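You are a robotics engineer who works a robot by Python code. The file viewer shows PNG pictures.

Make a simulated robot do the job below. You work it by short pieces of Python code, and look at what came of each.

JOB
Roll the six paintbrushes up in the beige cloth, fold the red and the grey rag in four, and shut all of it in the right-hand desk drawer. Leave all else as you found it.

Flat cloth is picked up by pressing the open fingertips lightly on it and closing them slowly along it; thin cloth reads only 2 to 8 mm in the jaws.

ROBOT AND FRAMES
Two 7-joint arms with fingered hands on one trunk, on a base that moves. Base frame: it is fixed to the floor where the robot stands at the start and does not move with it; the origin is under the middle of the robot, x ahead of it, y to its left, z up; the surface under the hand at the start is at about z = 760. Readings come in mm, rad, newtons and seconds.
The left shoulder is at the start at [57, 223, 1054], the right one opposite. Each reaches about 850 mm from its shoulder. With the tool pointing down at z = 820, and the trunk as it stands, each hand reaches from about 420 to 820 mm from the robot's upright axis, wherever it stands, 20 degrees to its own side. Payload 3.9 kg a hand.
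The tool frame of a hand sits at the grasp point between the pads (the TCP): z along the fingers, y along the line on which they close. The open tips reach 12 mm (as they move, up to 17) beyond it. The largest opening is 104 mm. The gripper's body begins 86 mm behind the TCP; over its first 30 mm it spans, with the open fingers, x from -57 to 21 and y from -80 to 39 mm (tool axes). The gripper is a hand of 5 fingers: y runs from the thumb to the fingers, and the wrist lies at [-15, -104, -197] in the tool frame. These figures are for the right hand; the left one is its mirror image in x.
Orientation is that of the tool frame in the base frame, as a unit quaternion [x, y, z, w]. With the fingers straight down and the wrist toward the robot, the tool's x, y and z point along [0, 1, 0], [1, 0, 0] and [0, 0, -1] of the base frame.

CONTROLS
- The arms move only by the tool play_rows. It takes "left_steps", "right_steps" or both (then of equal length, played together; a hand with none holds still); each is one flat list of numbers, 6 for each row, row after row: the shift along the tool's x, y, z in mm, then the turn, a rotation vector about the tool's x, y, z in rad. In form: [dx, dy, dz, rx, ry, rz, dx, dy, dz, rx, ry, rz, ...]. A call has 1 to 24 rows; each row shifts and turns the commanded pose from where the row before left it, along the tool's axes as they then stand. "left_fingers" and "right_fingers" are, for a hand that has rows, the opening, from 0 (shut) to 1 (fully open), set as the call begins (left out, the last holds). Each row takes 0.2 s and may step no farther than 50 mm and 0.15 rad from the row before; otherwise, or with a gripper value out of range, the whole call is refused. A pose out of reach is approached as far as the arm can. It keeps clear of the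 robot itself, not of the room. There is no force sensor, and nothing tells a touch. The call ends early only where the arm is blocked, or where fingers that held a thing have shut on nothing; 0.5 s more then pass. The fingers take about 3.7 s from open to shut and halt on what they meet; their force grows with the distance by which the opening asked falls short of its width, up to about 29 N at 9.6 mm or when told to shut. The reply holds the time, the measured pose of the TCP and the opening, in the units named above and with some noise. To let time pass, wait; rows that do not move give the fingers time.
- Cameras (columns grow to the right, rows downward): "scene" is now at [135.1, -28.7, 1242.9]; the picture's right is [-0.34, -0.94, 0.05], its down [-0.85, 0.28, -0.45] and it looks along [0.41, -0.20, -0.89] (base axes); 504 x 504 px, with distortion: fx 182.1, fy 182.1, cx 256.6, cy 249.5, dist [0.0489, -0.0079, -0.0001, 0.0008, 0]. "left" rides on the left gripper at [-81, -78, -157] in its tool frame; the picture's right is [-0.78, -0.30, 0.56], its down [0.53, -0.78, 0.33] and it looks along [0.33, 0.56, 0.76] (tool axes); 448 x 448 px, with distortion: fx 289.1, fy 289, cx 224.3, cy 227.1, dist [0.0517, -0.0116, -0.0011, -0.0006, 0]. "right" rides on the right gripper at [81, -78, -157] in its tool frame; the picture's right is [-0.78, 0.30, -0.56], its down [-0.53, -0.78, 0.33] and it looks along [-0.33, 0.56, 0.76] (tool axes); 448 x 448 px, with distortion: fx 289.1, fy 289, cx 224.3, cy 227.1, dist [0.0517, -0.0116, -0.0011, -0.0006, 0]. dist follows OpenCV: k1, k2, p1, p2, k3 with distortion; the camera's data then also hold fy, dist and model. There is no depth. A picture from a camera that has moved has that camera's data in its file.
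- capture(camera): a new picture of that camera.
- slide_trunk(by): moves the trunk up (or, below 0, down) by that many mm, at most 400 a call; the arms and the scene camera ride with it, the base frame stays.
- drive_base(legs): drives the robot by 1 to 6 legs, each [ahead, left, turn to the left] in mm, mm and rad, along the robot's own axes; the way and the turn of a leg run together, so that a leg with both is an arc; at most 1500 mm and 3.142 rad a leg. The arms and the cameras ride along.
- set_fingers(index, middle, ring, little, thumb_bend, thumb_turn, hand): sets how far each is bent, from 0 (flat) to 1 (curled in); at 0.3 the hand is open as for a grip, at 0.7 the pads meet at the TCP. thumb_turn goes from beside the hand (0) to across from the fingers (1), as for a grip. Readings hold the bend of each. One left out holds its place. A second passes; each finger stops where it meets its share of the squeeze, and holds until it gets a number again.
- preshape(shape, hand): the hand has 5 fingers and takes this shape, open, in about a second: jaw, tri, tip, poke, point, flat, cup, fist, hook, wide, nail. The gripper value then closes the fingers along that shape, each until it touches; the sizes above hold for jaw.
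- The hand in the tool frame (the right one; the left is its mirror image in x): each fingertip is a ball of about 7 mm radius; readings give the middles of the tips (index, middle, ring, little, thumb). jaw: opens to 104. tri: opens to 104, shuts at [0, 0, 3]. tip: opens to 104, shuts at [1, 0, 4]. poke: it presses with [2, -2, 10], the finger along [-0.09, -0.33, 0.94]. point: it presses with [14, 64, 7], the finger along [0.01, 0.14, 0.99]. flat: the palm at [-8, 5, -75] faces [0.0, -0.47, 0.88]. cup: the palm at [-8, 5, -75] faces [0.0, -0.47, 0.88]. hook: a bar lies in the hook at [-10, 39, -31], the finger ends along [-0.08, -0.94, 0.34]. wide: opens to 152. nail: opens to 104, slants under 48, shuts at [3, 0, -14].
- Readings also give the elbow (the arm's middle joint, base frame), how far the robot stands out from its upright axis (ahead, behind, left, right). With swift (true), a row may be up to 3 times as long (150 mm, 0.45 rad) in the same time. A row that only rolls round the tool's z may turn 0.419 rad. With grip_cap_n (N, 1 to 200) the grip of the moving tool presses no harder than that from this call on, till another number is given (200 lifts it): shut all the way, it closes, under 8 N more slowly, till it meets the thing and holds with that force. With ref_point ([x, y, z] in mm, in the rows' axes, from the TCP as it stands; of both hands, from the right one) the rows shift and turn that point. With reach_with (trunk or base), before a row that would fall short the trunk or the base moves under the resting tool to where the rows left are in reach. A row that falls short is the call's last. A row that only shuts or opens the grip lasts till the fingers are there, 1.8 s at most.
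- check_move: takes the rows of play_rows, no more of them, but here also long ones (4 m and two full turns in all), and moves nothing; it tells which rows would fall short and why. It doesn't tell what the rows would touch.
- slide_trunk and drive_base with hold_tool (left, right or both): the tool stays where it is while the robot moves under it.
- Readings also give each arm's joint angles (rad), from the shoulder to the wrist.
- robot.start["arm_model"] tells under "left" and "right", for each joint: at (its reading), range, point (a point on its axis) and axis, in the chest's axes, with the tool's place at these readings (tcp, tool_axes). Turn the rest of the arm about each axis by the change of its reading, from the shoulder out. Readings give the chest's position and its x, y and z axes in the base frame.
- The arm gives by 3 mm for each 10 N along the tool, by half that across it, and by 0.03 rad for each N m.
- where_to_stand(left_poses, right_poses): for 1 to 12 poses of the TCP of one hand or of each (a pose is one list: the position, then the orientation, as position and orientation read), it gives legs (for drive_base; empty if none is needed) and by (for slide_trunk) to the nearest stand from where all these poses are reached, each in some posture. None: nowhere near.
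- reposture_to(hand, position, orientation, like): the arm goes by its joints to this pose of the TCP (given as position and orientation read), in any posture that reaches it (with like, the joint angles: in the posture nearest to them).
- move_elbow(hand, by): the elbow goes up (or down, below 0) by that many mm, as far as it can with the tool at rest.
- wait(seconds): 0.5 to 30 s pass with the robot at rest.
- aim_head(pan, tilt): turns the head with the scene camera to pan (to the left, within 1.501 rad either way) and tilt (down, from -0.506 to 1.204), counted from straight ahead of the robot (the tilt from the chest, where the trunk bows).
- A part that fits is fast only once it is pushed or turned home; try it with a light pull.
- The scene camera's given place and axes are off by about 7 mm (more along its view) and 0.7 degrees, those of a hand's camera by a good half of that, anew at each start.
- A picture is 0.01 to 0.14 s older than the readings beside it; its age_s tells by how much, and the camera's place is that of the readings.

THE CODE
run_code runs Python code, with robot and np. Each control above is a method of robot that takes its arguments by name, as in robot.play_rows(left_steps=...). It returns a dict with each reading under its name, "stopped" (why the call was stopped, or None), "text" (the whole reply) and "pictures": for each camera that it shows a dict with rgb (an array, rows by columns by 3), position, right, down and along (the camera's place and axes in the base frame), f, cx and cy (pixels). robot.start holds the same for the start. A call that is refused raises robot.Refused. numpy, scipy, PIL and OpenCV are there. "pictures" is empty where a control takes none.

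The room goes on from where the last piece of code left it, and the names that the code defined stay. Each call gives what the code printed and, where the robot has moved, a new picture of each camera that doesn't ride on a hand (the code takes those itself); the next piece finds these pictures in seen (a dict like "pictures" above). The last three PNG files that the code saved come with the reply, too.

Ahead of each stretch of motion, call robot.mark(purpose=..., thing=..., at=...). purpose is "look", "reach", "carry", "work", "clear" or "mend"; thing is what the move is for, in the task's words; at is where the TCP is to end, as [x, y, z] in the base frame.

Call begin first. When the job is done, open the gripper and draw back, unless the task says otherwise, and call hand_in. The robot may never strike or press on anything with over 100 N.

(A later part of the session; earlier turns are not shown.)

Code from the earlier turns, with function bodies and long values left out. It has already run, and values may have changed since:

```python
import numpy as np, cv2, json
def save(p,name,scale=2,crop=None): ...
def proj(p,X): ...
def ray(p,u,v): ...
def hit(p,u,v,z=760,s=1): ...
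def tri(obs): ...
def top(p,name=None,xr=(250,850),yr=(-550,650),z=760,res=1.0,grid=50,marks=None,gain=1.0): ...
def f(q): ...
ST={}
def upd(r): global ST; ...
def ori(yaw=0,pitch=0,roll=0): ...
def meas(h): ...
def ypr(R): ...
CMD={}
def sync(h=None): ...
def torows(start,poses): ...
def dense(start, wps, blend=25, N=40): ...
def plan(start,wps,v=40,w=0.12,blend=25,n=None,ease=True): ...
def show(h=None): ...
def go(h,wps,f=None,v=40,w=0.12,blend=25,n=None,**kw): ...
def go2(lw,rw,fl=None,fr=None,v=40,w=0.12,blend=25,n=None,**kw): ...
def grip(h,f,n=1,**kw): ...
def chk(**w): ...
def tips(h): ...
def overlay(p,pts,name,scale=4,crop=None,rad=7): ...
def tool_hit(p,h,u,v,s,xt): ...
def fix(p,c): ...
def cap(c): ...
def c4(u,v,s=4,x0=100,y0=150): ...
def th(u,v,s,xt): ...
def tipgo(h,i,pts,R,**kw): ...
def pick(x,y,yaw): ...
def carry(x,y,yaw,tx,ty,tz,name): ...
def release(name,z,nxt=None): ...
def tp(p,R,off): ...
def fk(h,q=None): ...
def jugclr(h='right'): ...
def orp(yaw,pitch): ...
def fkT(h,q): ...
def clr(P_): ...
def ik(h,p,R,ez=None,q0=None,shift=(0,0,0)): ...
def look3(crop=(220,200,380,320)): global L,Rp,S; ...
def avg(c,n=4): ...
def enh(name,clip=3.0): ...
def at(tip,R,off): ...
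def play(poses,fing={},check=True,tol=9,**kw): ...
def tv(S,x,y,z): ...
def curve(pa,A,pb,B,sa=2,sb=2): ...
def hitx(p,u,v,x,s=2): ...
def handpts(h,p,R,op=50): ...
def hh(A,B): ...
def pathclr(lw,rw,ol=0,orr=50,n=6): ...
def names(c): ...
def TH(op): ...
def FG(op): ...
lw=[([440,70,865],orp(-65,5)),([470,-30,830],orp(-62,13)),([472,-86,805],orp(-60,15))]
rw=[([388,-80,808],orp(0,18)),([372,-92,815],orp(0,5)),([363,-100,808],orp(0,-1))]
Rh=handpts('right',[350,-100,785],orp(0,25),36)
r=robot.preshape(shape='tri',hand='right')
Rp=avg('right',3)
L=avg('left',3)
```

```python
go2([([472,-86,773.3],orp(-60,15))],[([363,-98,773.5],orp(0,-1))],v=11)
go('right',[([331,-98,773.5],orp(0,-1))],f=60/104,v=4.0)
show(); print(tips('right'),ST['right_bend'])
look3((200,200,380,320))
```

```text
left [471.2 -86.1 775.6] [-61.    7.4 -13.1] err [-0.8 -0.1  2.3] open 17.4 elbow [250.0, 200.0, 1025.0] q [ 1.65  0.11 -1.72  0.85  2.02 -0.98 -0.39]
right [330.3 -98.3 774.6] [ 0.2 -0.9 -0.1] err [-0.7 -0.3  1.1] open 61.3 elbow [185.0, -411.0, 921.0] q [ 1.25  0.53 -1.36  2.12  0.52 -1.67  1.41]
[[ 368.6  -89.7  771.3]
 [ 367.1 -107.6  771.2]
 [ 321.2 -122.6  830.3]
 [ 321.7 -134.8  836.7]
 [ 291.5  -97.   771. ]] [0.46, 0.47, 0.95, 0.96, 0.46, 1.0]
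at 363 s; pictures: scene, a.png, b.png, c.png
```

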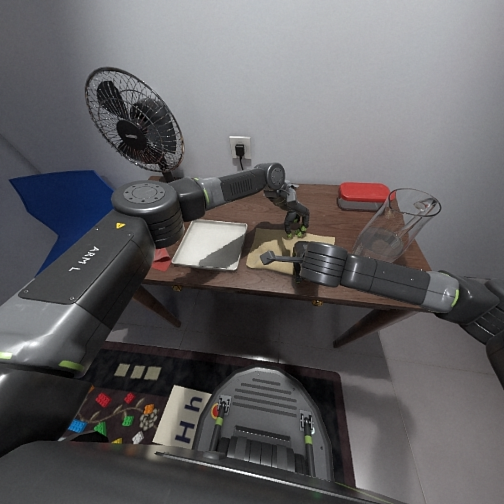

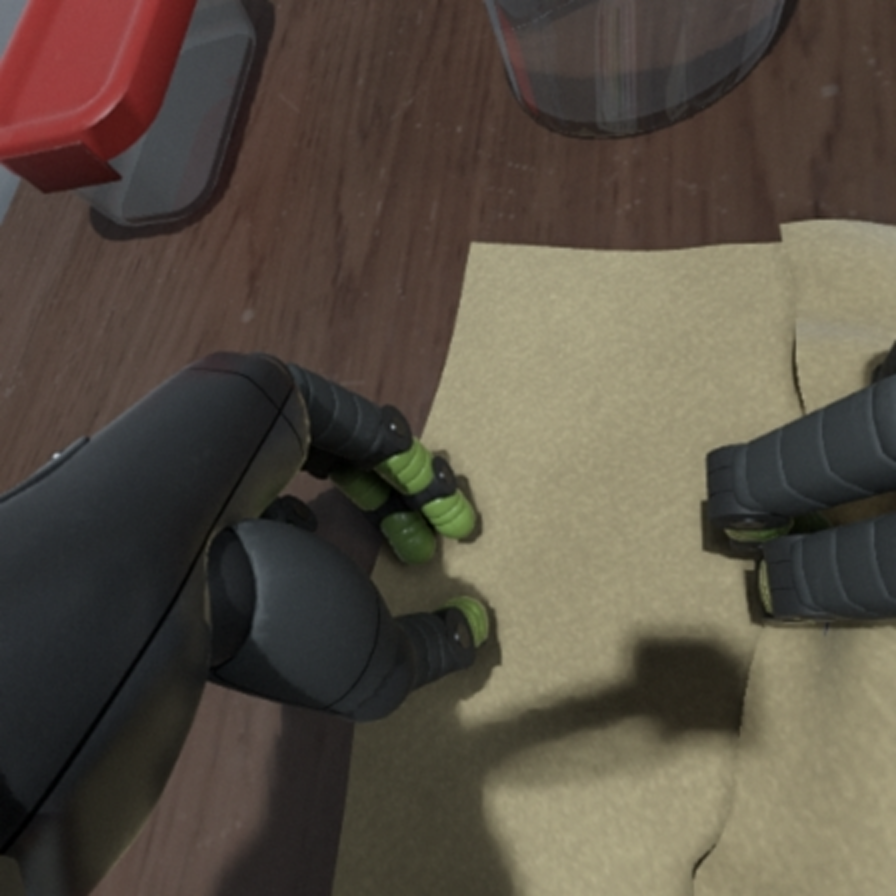

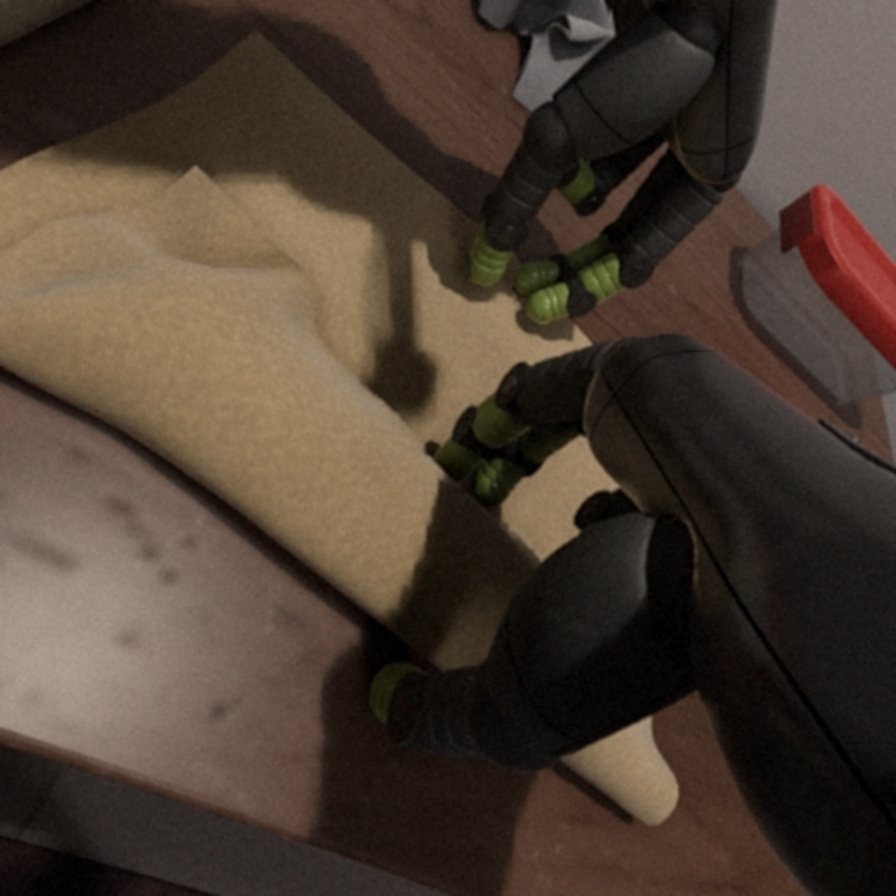

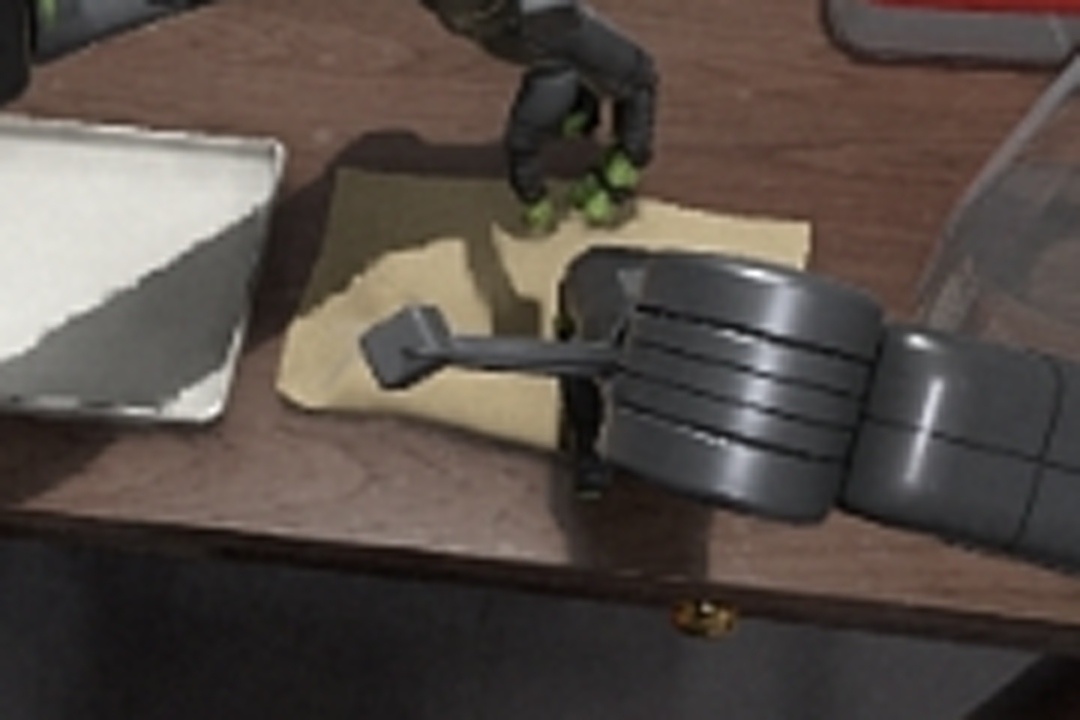

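```python
Rp=avg('right',4); L=avg('left',4)
top(Rp,'b.png',xr=(270,520),yr=(-240,80),z=772,res=0.35,grid=20); enh('b.png',2.0)
top(L,'a.png',xr=(270,520),yr=(-240,80),z=764,res=0.35,grid=20); enh('a.png',2.0)
```

```text
at 369 s; pictures: b.png, a.png
```

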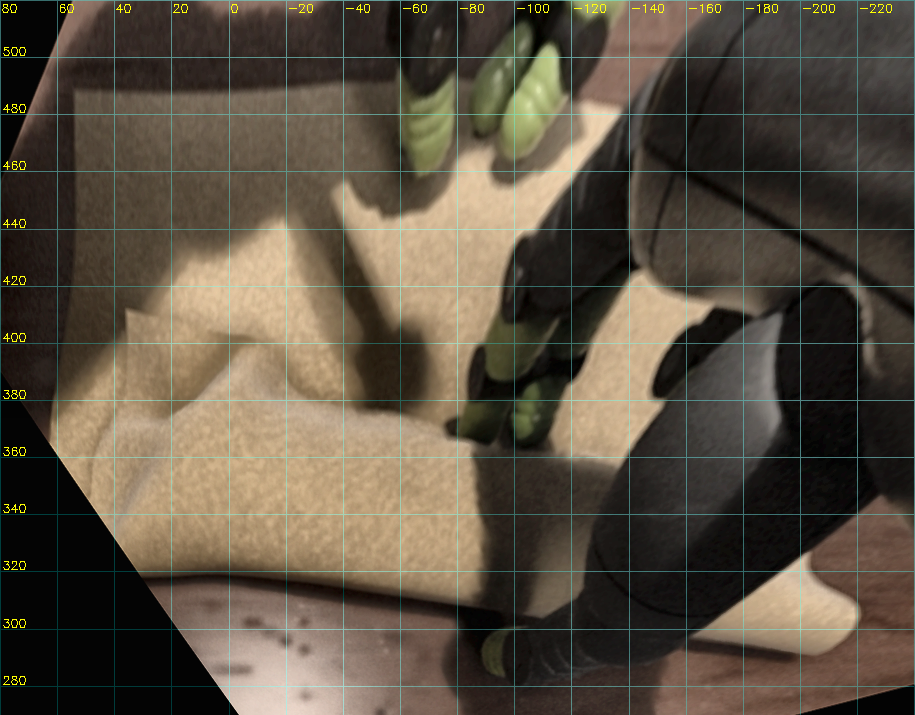

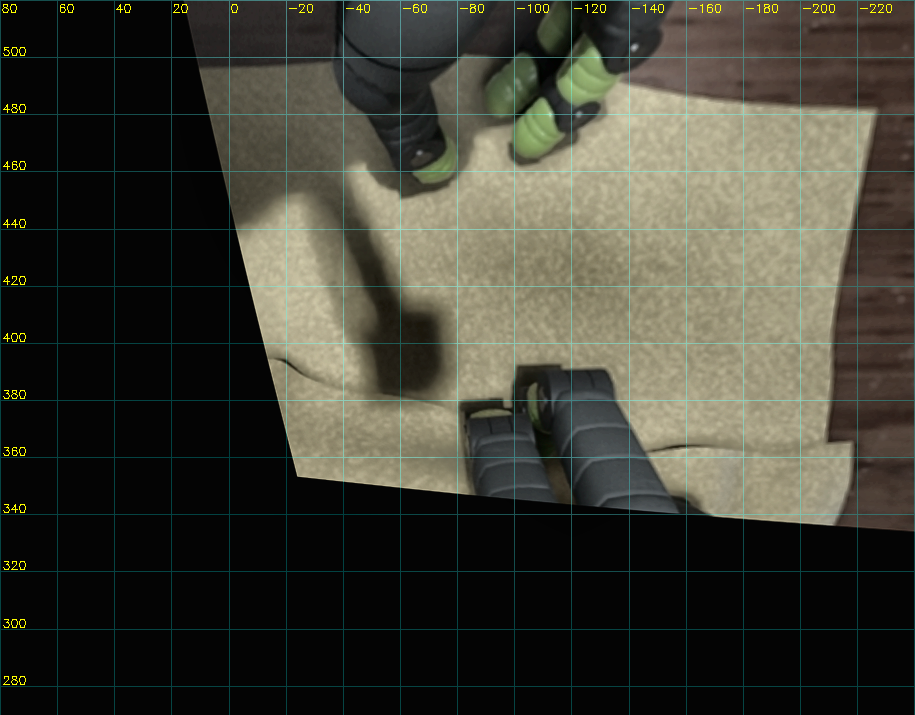

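```python
robot.mark(purpose='work',thing='roll the paintbrushes up in the beige cloth',at=[331,-98,774])
r=robot.set_fingers(index=0.515,middle=0.50,thumb_bend=0.61,hand='right'); upd(r)
print(r['text'][:300])
show(); print(tips('right'),ST['right_bend'])
Rp=avg('right',4)
save(Rp,'a.png',2)
top(Rp,'b.png',xr=(270,520),yr=(-240,80),z=778,res=0.35,grid=20); enh('b.png',2.0)
```

```text
t: 370.3
left_position: [471.0, -86.1, 775.9]
left_orientation: [0.958, 0.255, -0.126, -0.034]
left_opening: 17.8
left_shape: tri
left_bend: [0.63, 0.63, 0.95, 0.96, 0.63, 1.0]
left_fingertips: [[-9.2, 16.3, 3.9], [9.0, 16.0, 3.9], [25.5, -7.1, -54.6], [36.3, -9.1, -62.5], [0.2, -16.6, 4.0]]
left_jo
left [471.  -86.1 775.9] [-61.    7.4 -13.1] err [-1.  -0.1  2.6] open 17.8 elbow [250.0, 200.0, 1025.0] q [ 1.65  0.11 -1.72  0.85  2.02 -0.98 -0.39]
right [330.5 -98.3 774.7] [ 0.2 -0.9 -0.1] err [-0.5 -0.3  1.2] open 37.4 elbow [185.0, -410.0, 921.0] q [ 1.25  0.53 -1.36  2.12  0.52 -1.67  1.41]
[[ 362.   -93.2  772.1]
 [ 364.2 -109.2  771.4]
 [ 321.4 -122.6  830.4]
 [ 321.9 -134.8  836.8]
 [ 308.3  -97.1  772. ]] [0.52, 0.5, 0.95, 0.96, 0.6, 1.0]
at 371 s; pictures: scene, a.png, b.png
```

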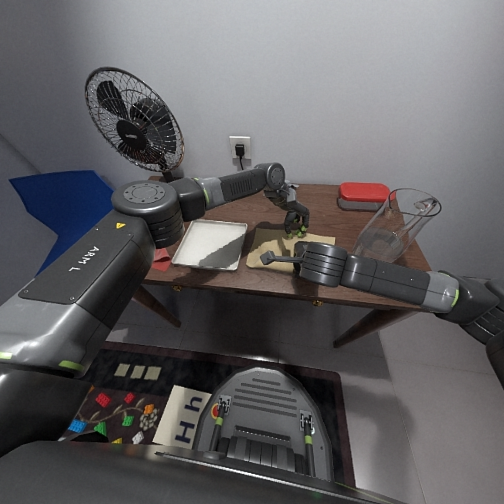

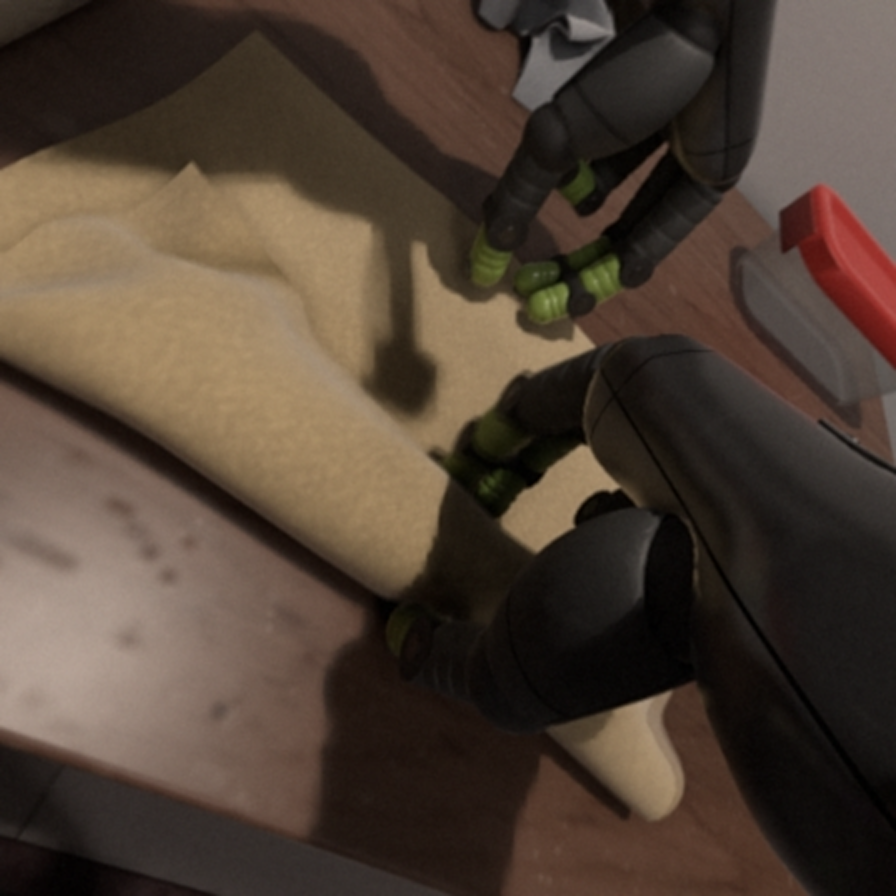

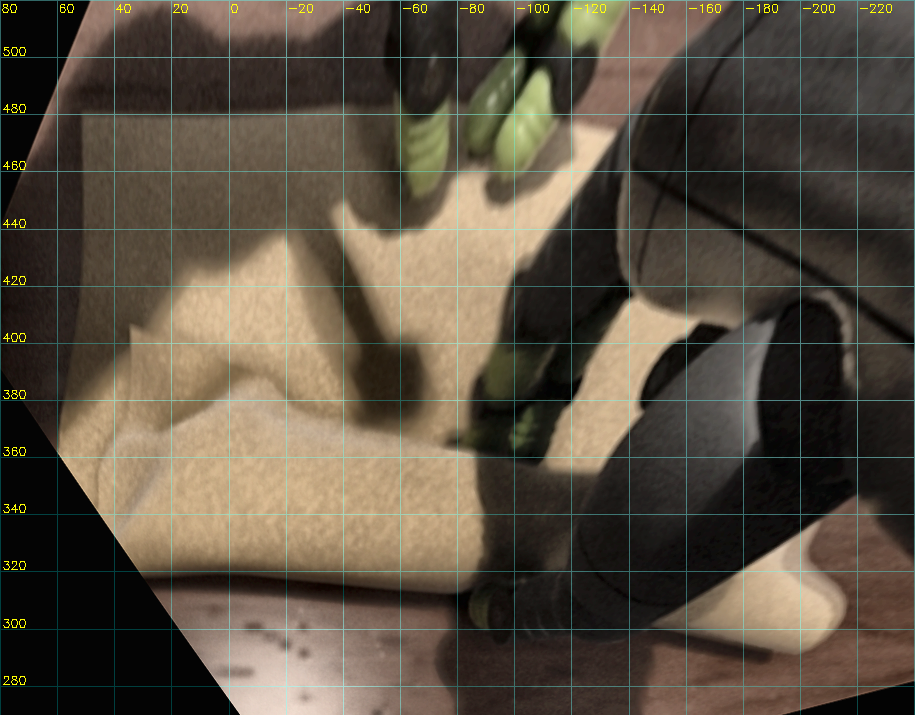

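```python
r=robot.set_fingers(index=0.535,middle=0.515,thumb_bend=0.645,hand='right'); upd(r)
show(); print(tips('right'),ST['right_bend'])
Rp=avg('right',4)
save(Rp,'a.png',2)
top(Rp,'b.png',xr=(270,520),yr=(-240,80),z=780,res=0.35,grid=20); enh('b.png',2.0)
```

```text
left [471.2 -86.2 776.1] [-61.    7.4 -13.1] err [-0.8 -0.2  2.8] open 17.3 elbow [250.0, 200.0, 1025.0] q [ 1.65  0.11 -1.72  0.85  2.02 -0.98 -0.39]
right [330.5 -98.4 775.2] [ 0.2 -1.1 -0.1] err [-0.5 -0.4  1.7] open 37.1 elbow [185.0, -411.0, 922.0] q [ 1.25  0.53 -1.36  2.12  0.52 -1.67  1.41]
[[ 363.1  -92.3  771.5]
 [ 362.1 -107.6  772.1]
 [ 321.2 -122.7  830.9]
 [ 321.8 -134.9  837.3]
 [ 310.7  -97.3  770.7]] [0.51, 0.51, 0.95, 0.96, 0.6, 1.0]
at 374 s; pictures: scene, a.png, b.png
```

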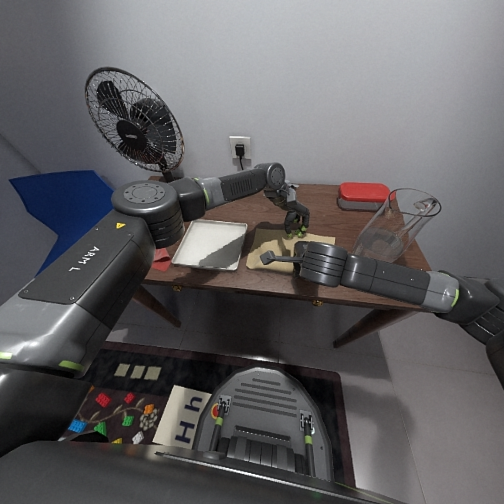

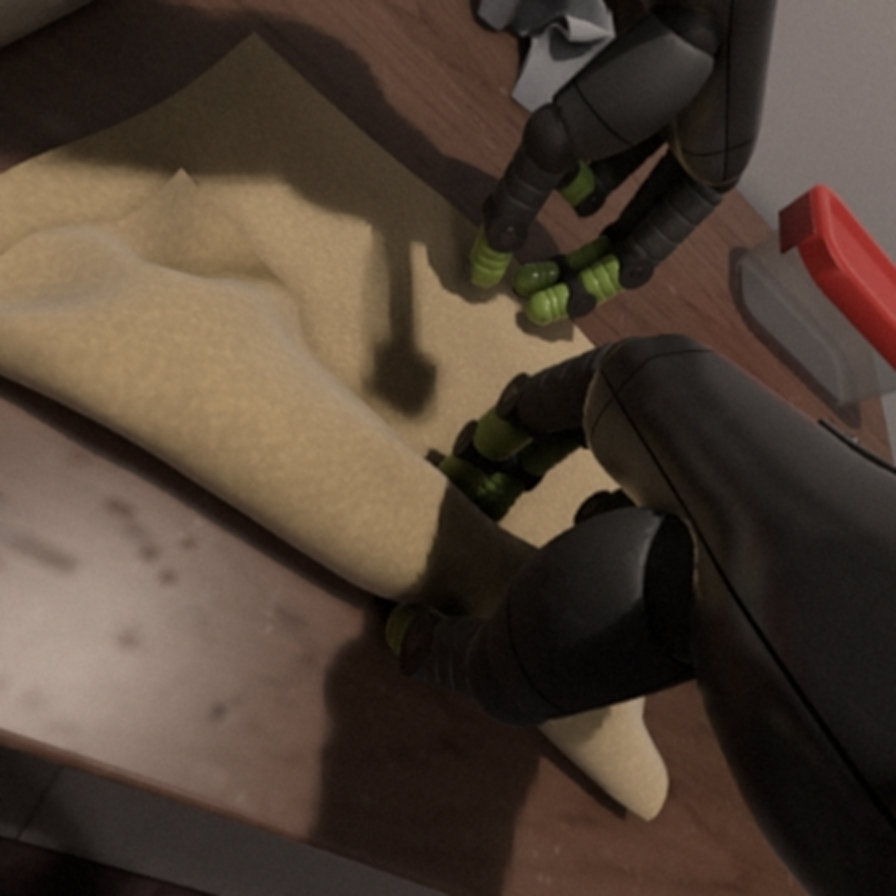

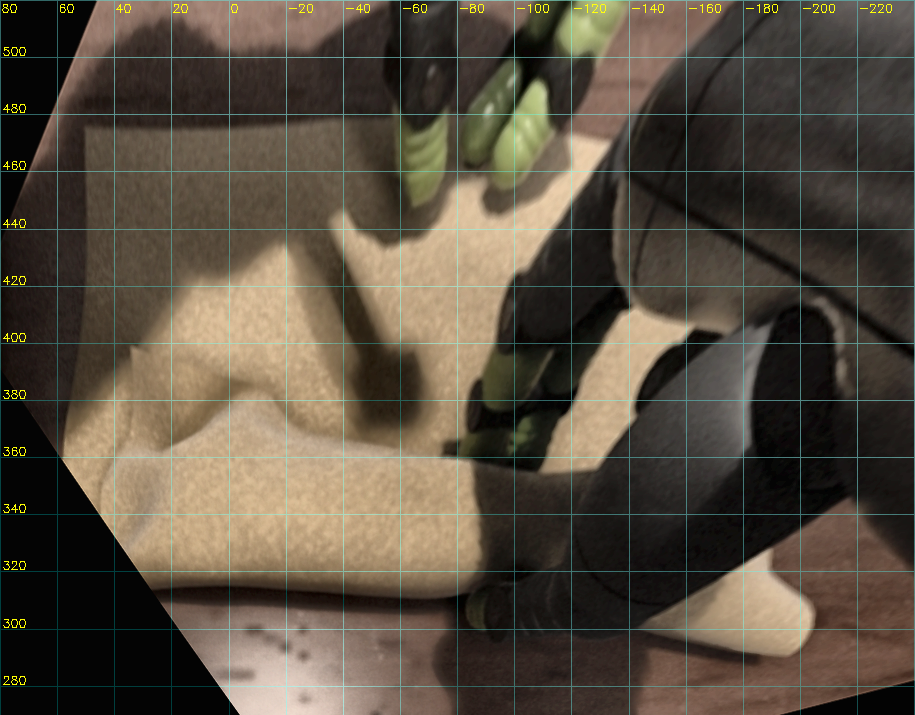

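```python
FT=np.array([0,32,3.3])
lw=[([472,-80,800],orp(-60,15)),([450,15,850],orp(-55,5)),([385,65,860],orp(-33,-18)),([322,15,838],orp(-10,-40)),([316,-46,830],orp(0,-48))]
rw=[CMD['right'],CMD['right'],at([365,-98,771],orp(0,16),FT),at([368,-98,772],orp(0,32),FT),at([370,-98,773],orp(0,42),FT)]
print([np.round(w[0]) for w in rw])
print(pathclr(lw,rw,46,50))
chk(left=lw+[([356,-48,794],orp(0,-48)),([366,-48,787],orp(0,0)),([378,-48,787],orp(0,45))],right=rw+[rw[-1],([300,-200,860],orp(0,10)),([280,-240,880],orp(0,0))])
q0=None
for p_,R_ in lw+[([356,-48,794],orp(0,-48)),([360,-48,790],orp(0,-25)),([366,-48,787],orp(0,0)),([372,-48,787],orp(0,22)),([378,-48,787],orp(0,45))]:
    q0,e,P_=ik('left',np.array(p_,float),R_,q0=q0); print(np.round(q0,2),round(e,1),np.round(P_[3]))
q,e,P_=ik('right',rw[-1][0],rw[-1][1]); print(e,q,P_[3],clr(P_))
```

```text
[array([331., -98., 774.]), array([331., -98., 774.]), array([335., -98., 783.]), array([343., -98., 792.]), array([348., -98., 797.])]
[64, 69, 73, 78, 79, 83, 89, 92, 91, 91, 60, 35, 22, 25, 41, 26, 11, 12, 28, 46, 52, 55, 46, 37, 28]
every row is in reach
left fingertips at the last pose, as now bent (base frame): [[386.0, -57.0, 773.0], [386.0, -39.0, 773.0], [411.0, -23.0, 831.0], [414.0, -12.0, 838.0], [363.0, -48.0, 797.0]]
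right fingertips at the last pose, as now bent (base frame): [[312.0, -236.0, 877.0], [312.0, -252.0, 877.0], [271.0, -265.0, 937.0], [271.0, -276.0, 943.0], [263.0, -239.0, 877.0]]
[ 1.71  0.15 -1.72  0.92  2.02 -1.   -0.33] 0.0 [ 257.  213. 1041.]
[ 1.87  0.53 -1.78  1.47  1.81 -0.85 -0.07] 0.0 [ 220.  335. 1087.]
[ 1.61  0.87 -1.53  2.19  0.67 -1.05  0.91] 0.0 [ 155.  423. 1025.]
[ 1.23  0.57 -1.66  2.4  -0.33 -1.74  1.42] 0.0 [181. 344. 912.]
[ 1.14  0.28 -1.73  2.2  -0.6  -1.94  1.51] 0.0 [193. 257. 869.]
[ 1.13  0.31 -1.73  2.04 -0.58 -1.78  1.61] 0.0 [189. 265. 867.]
[ 1.16  0.31 -1.47  2.07 -0.06 -1.75  1.46] 0.0 [198. 266. 880.]
[ 1.2   0.26 -1.2   1.89  0.46 -1.77  1.27] 0.0 [209. 251. 892.]
[ 1.24  0.17 -1.05  1.57  0.79 -1.84  1.09] 0.0 [221. 222. 906.]
[ 1.32  0.02 -0.95  1.09  1.   -1.94  0.87] 0.0 [234. 175. 930.]
0.001701322806221728 [ 1.33106547  0.31362351 -1.07420987  1.45646892  1.20278154 -1.90572941
  1.00176361] [ 224.57020234 -345.53429764  936.02232134] 23
at 377 s; pictures: scene
```

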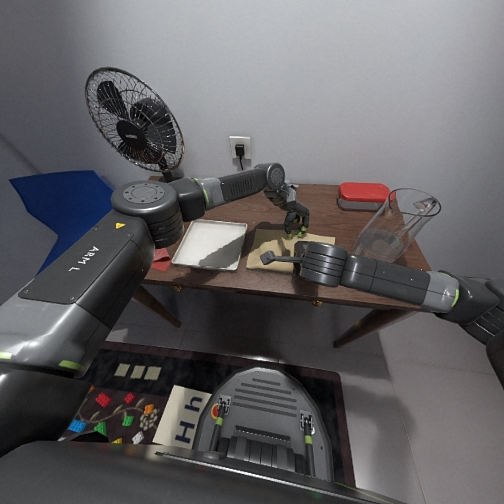

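```python
lw=[([472,-80,800],orp(-60,15)),([452,25,850],orp(-55,5)),([385,95,860],orp(-33,-18)),([312,40,836],orp(-10,-42))]
rw=[CMD['right'],CMD['right'],at([365,-98,771],orp(0,14),FT),at([368,-98,772],orp(0,30),FT)]
print(pathclr(lw,rw,46,50))
robot.mark(purpose='work',thing='roll the paintbrushes up in the beige cloth',at=[348,-98,797])
go2(lw,rw,fl=48/104,v=[14,32,32,32],w=0.12)
show(); print(tips('right'),jugclr())
look3((200,200,380,320))
```

```text
[64, 69, 73, 78, 79, 85, 91, 95, 94, 97, 69, 50, 41, 44, 58, 54, 39, 37, 46, 60]
left [310.9  39.7 836.8] [-13.1 -41.3   8.7] err [-1.1 -0.3  0.8] open 48.0 elbow [189.0, 357.0, 968.0] q [ 1.45  0.61 -1.96  2.44 -0.34 -1.78  1.66]
right [340.9 -97.5 791.5] [-0.1 30.2 -0.2] err [-1.   0.5  0.6] open 30.1 elbow [212.0, -375.0, 945.0] q [ 1.35  0.41 -1.19  1.67  1.12 -1.76  1.13]
[[ 363.9  -91.2  773.5]
 [ 366.3 -106.9  772.5]
 [ 361.8 -121.8  844. ]
 [ 365.5 -133.9  849.3]
 [ 326.1  -98.6  796.4]] (36, array([ 288., -260.,  968.]))
at 383 s; pictures: scene, a.png, b.png, c.png
```

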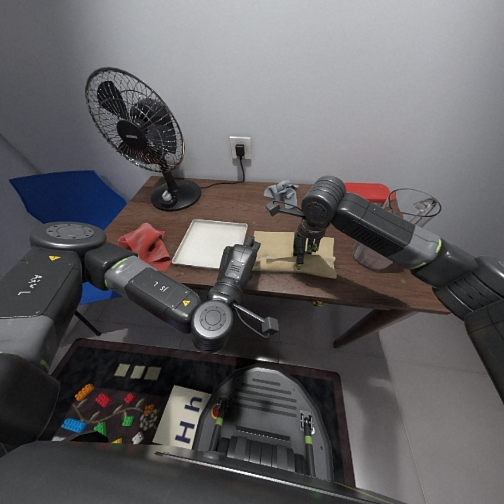

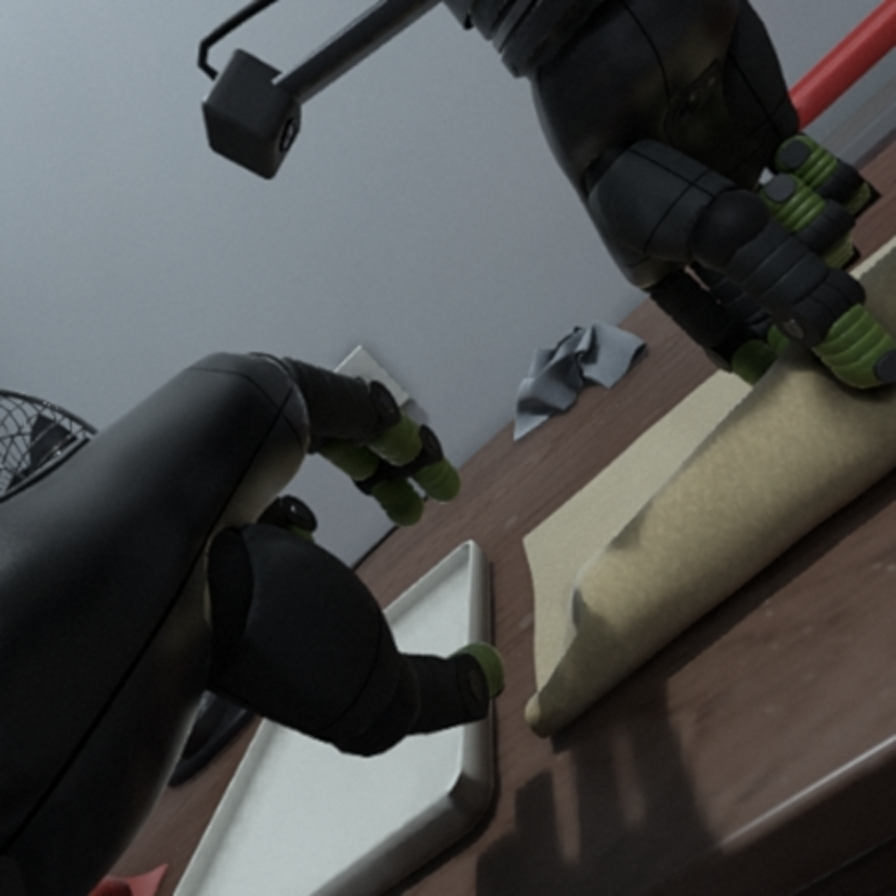

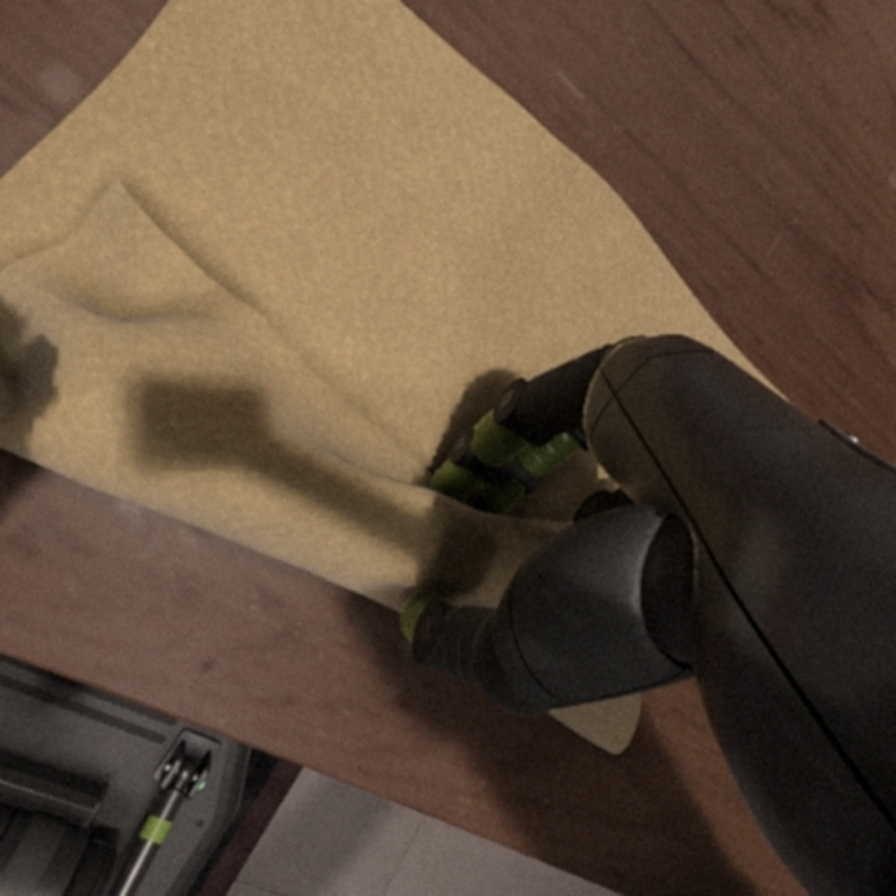

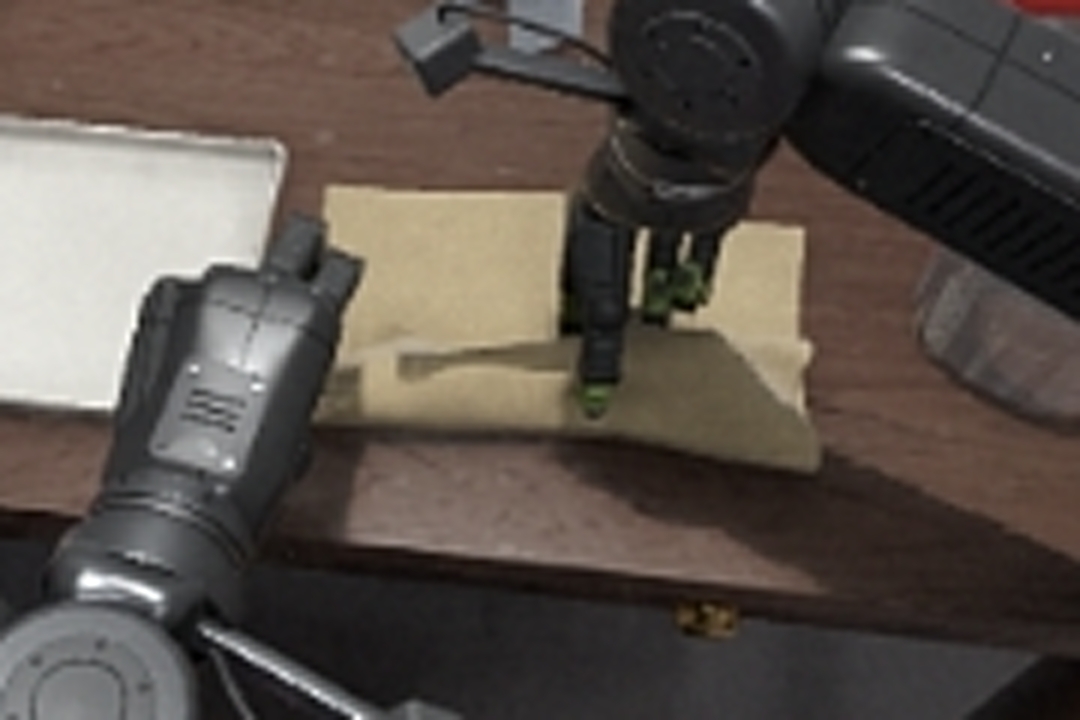

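```python
Rp=avg('right',5); L=avg('left',5); Sx=avg('scene',6)
top(Rp,'a.png',xr=(270,520),yr=(-240,80),z=775,res=0.35,grid=20); enh('a.png',3.0)
top(Sx,'b.png',xr=(270,520),yr=(-240,80),z=775,res=0.35,grid=20); enh('b.png',3.0)
pts=[[x,y,z] for y in (0,-50) for x,z in ((310,760),(310,775),(325,790),(340,790))]
save(L,'c.png',4,(230,130,448,400)); enh('c.png',3.0)
```

```text
at 388 s; pictures: a.png, b.png, c.png
```

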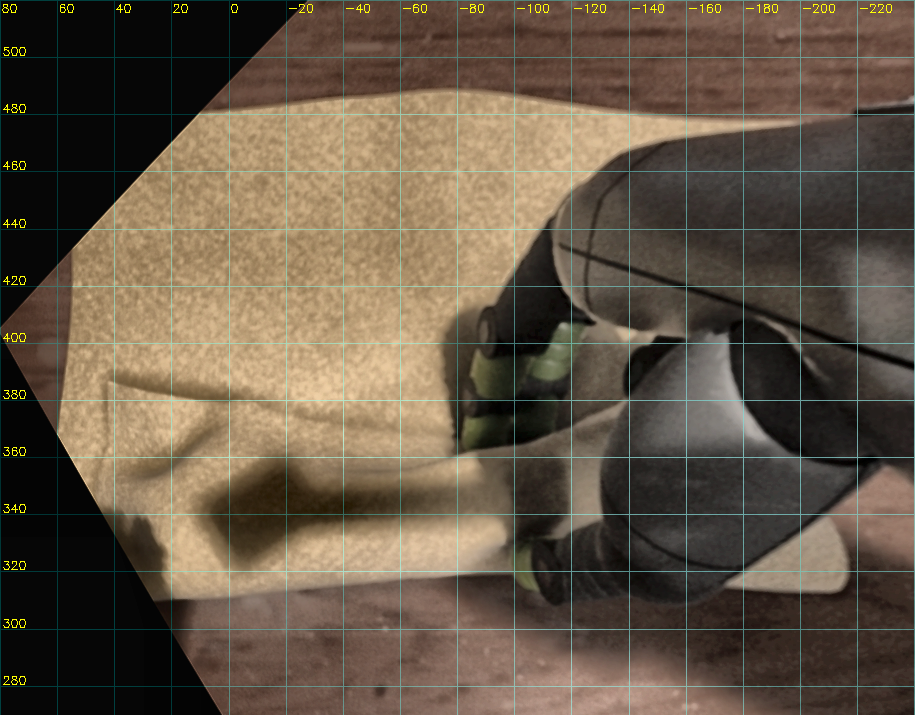

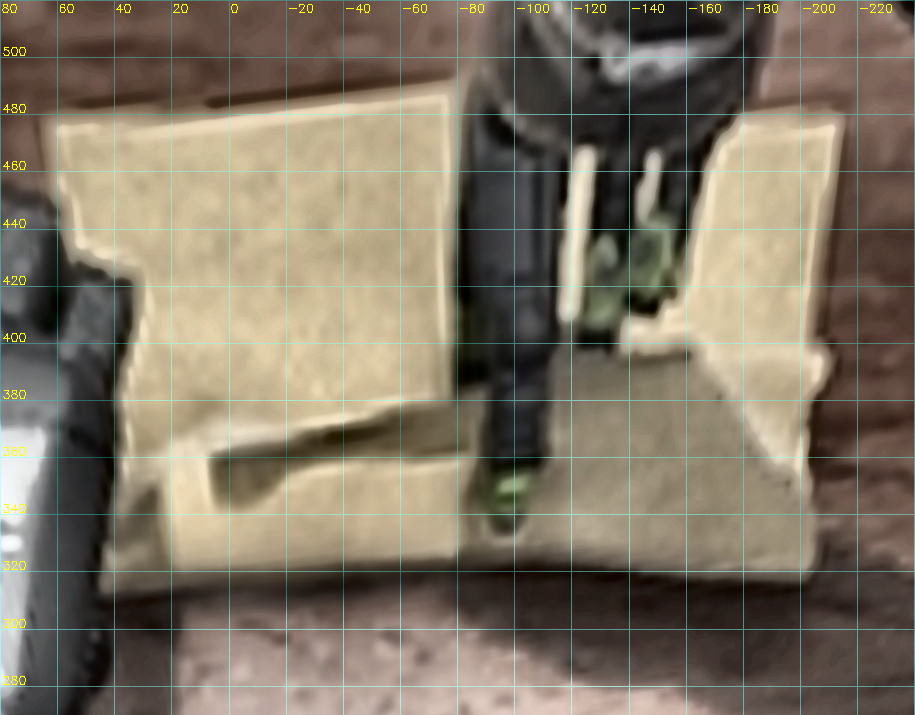

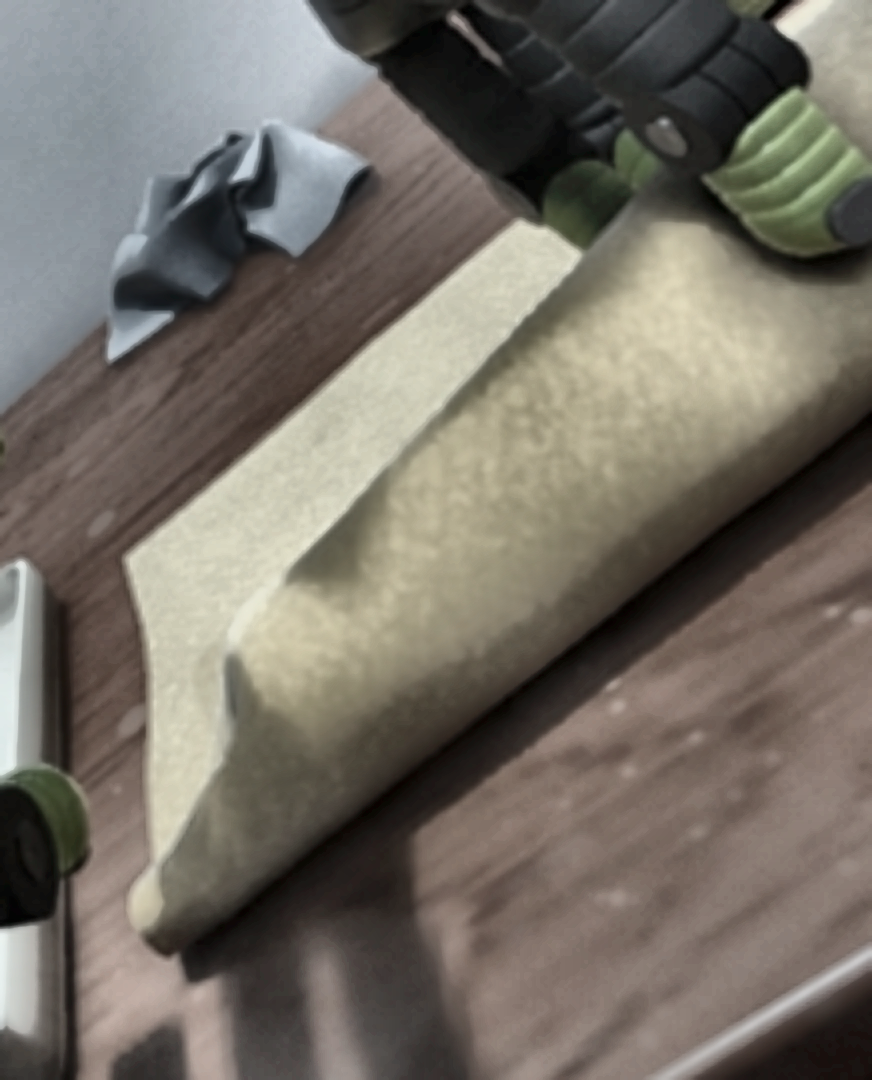

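```python
Tt=(CMD['right'][1].inv().apply(tips('right')[4]-meas('right')[0])) if False else np.array(ST['right_fingertips'][4],float)
Ff=np.array(ST['right_fingertips'][1],float)*[0,1,1]; Tt=Tt*[0,1,1]
print(Tt,Ff)
w1=at([362,-98,771],orp(0,0),Ff)
th=w1[0]+w1[1].apply(Tt); print(th)
w2=at(th+[-3,0,-0.5],orp(0,-10),Tt)
lw=[([345,60,850],orp(-14,-32)),([400,70,860],orp(-20,-20))]
print(pathclr(lw,[w1,w2],48,40))
robot.mark(purpose='work',thing='roll the paintbrushes up in the beige cloth',at=list(np.round(w2[0])))
go2(lw,[w1,w2],v=20,w=0.08)
show(); print(tips('right'))
look3((200,200,380,320))
```

```text
[ -0.  -15.3   3.2] [-0.  31.5  3.7]
[315.2 -98.  771.5]
[43, 28, 20, 27, 22, 5, -5, -6, 4, 21]
left [399.1  70.1 860.4] [-21.3 -19.    6.9] err [-0.9  0.1  0.4] open 48.0 elbow [164.0, 408.0, 1062.0] q [ 1.79  0.81 -1.79  2.18  0.5  -1.1   1.32]
right [326.4 -97.7 778. ] [ 0.1 -9.7  0.2] err [-0.3  0.3  1.2] open 32.3 elbow [181.0, -415.0, 918.0] q [ 1.24  0.55 -1.44  2.21  0.33 -1.68  1.5 ]
[[ 356.3  -91.4  779.1]
 [ 358.1 -107.   779.7]
 [ 308.8 -122.3  831.5]
 [ 308.4 -134.5  837.9]
 [ 310.2  -97.2  772.5]]
at 392 s; pictures: scene, a.png, b.png, c.png
```

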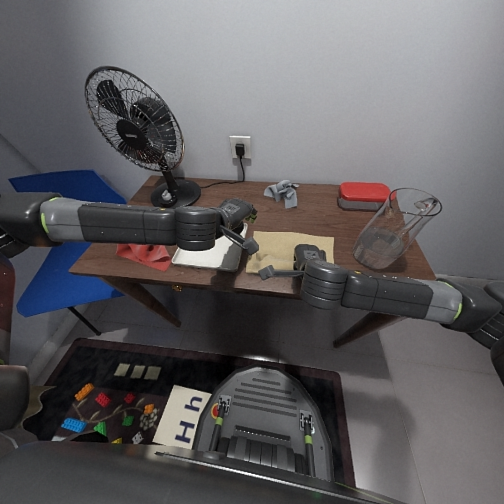

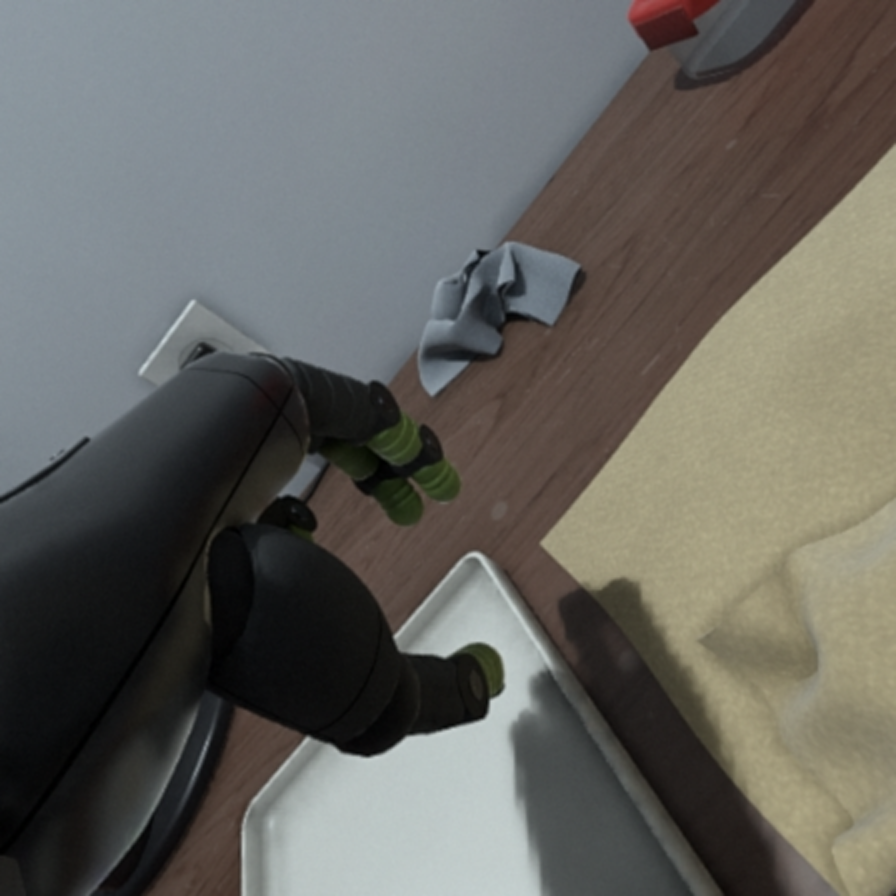

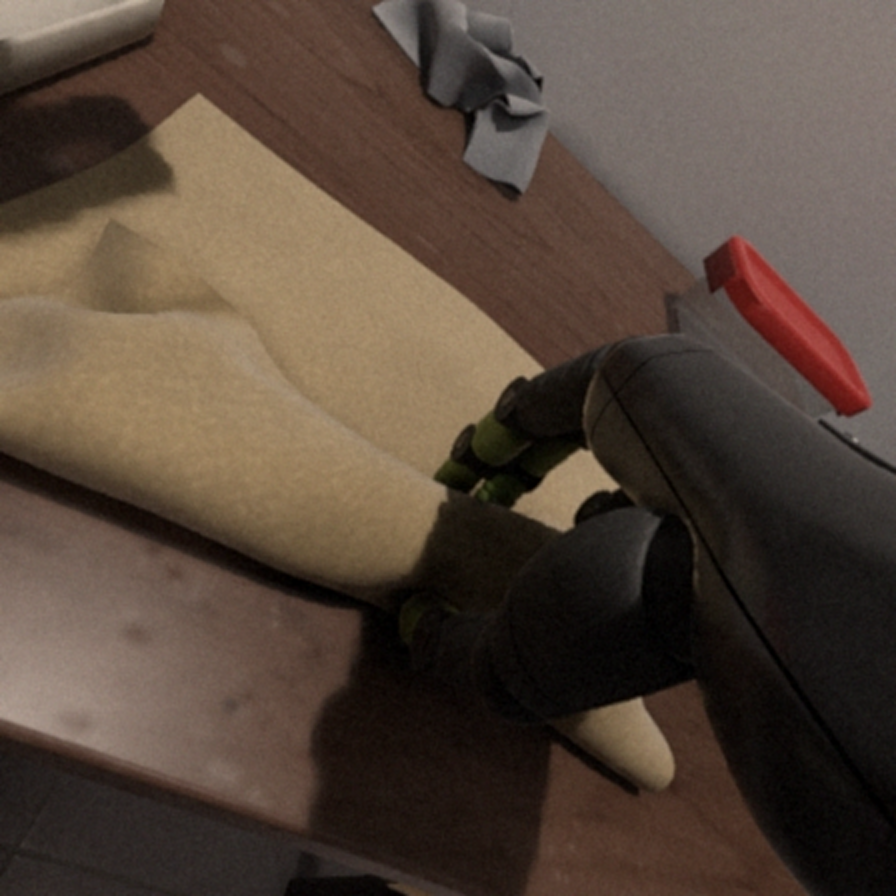

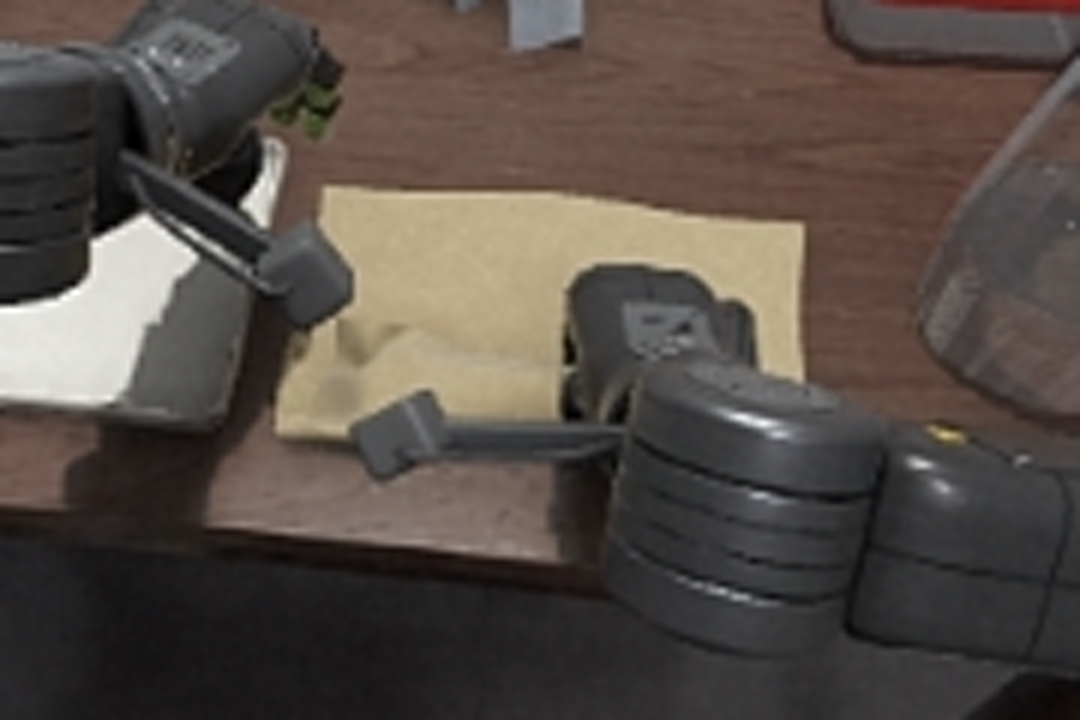

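```python
robot.mark(purpose='clear',thing='beige cloth with the paintbrushes',at=[335,-105,825])
r=robot.set_fingers(index=0.45,middle=0.45,thumb_bend=0.55,hand='right'); upd(r)
print(tips('right'))
Rp=avg('right',3); save(Rp,'a.png',2)
```

```text
[[ 365.8  -92.1  780. ]
 [ 364.8 -109.5  780.8]
 [ 309.1 -122.5  831.3]
 [ 308.6 -134.7  837.7]
 [ 299.8 -100.2  770. ]]
at 394 s; pictures: scene, a.png
```

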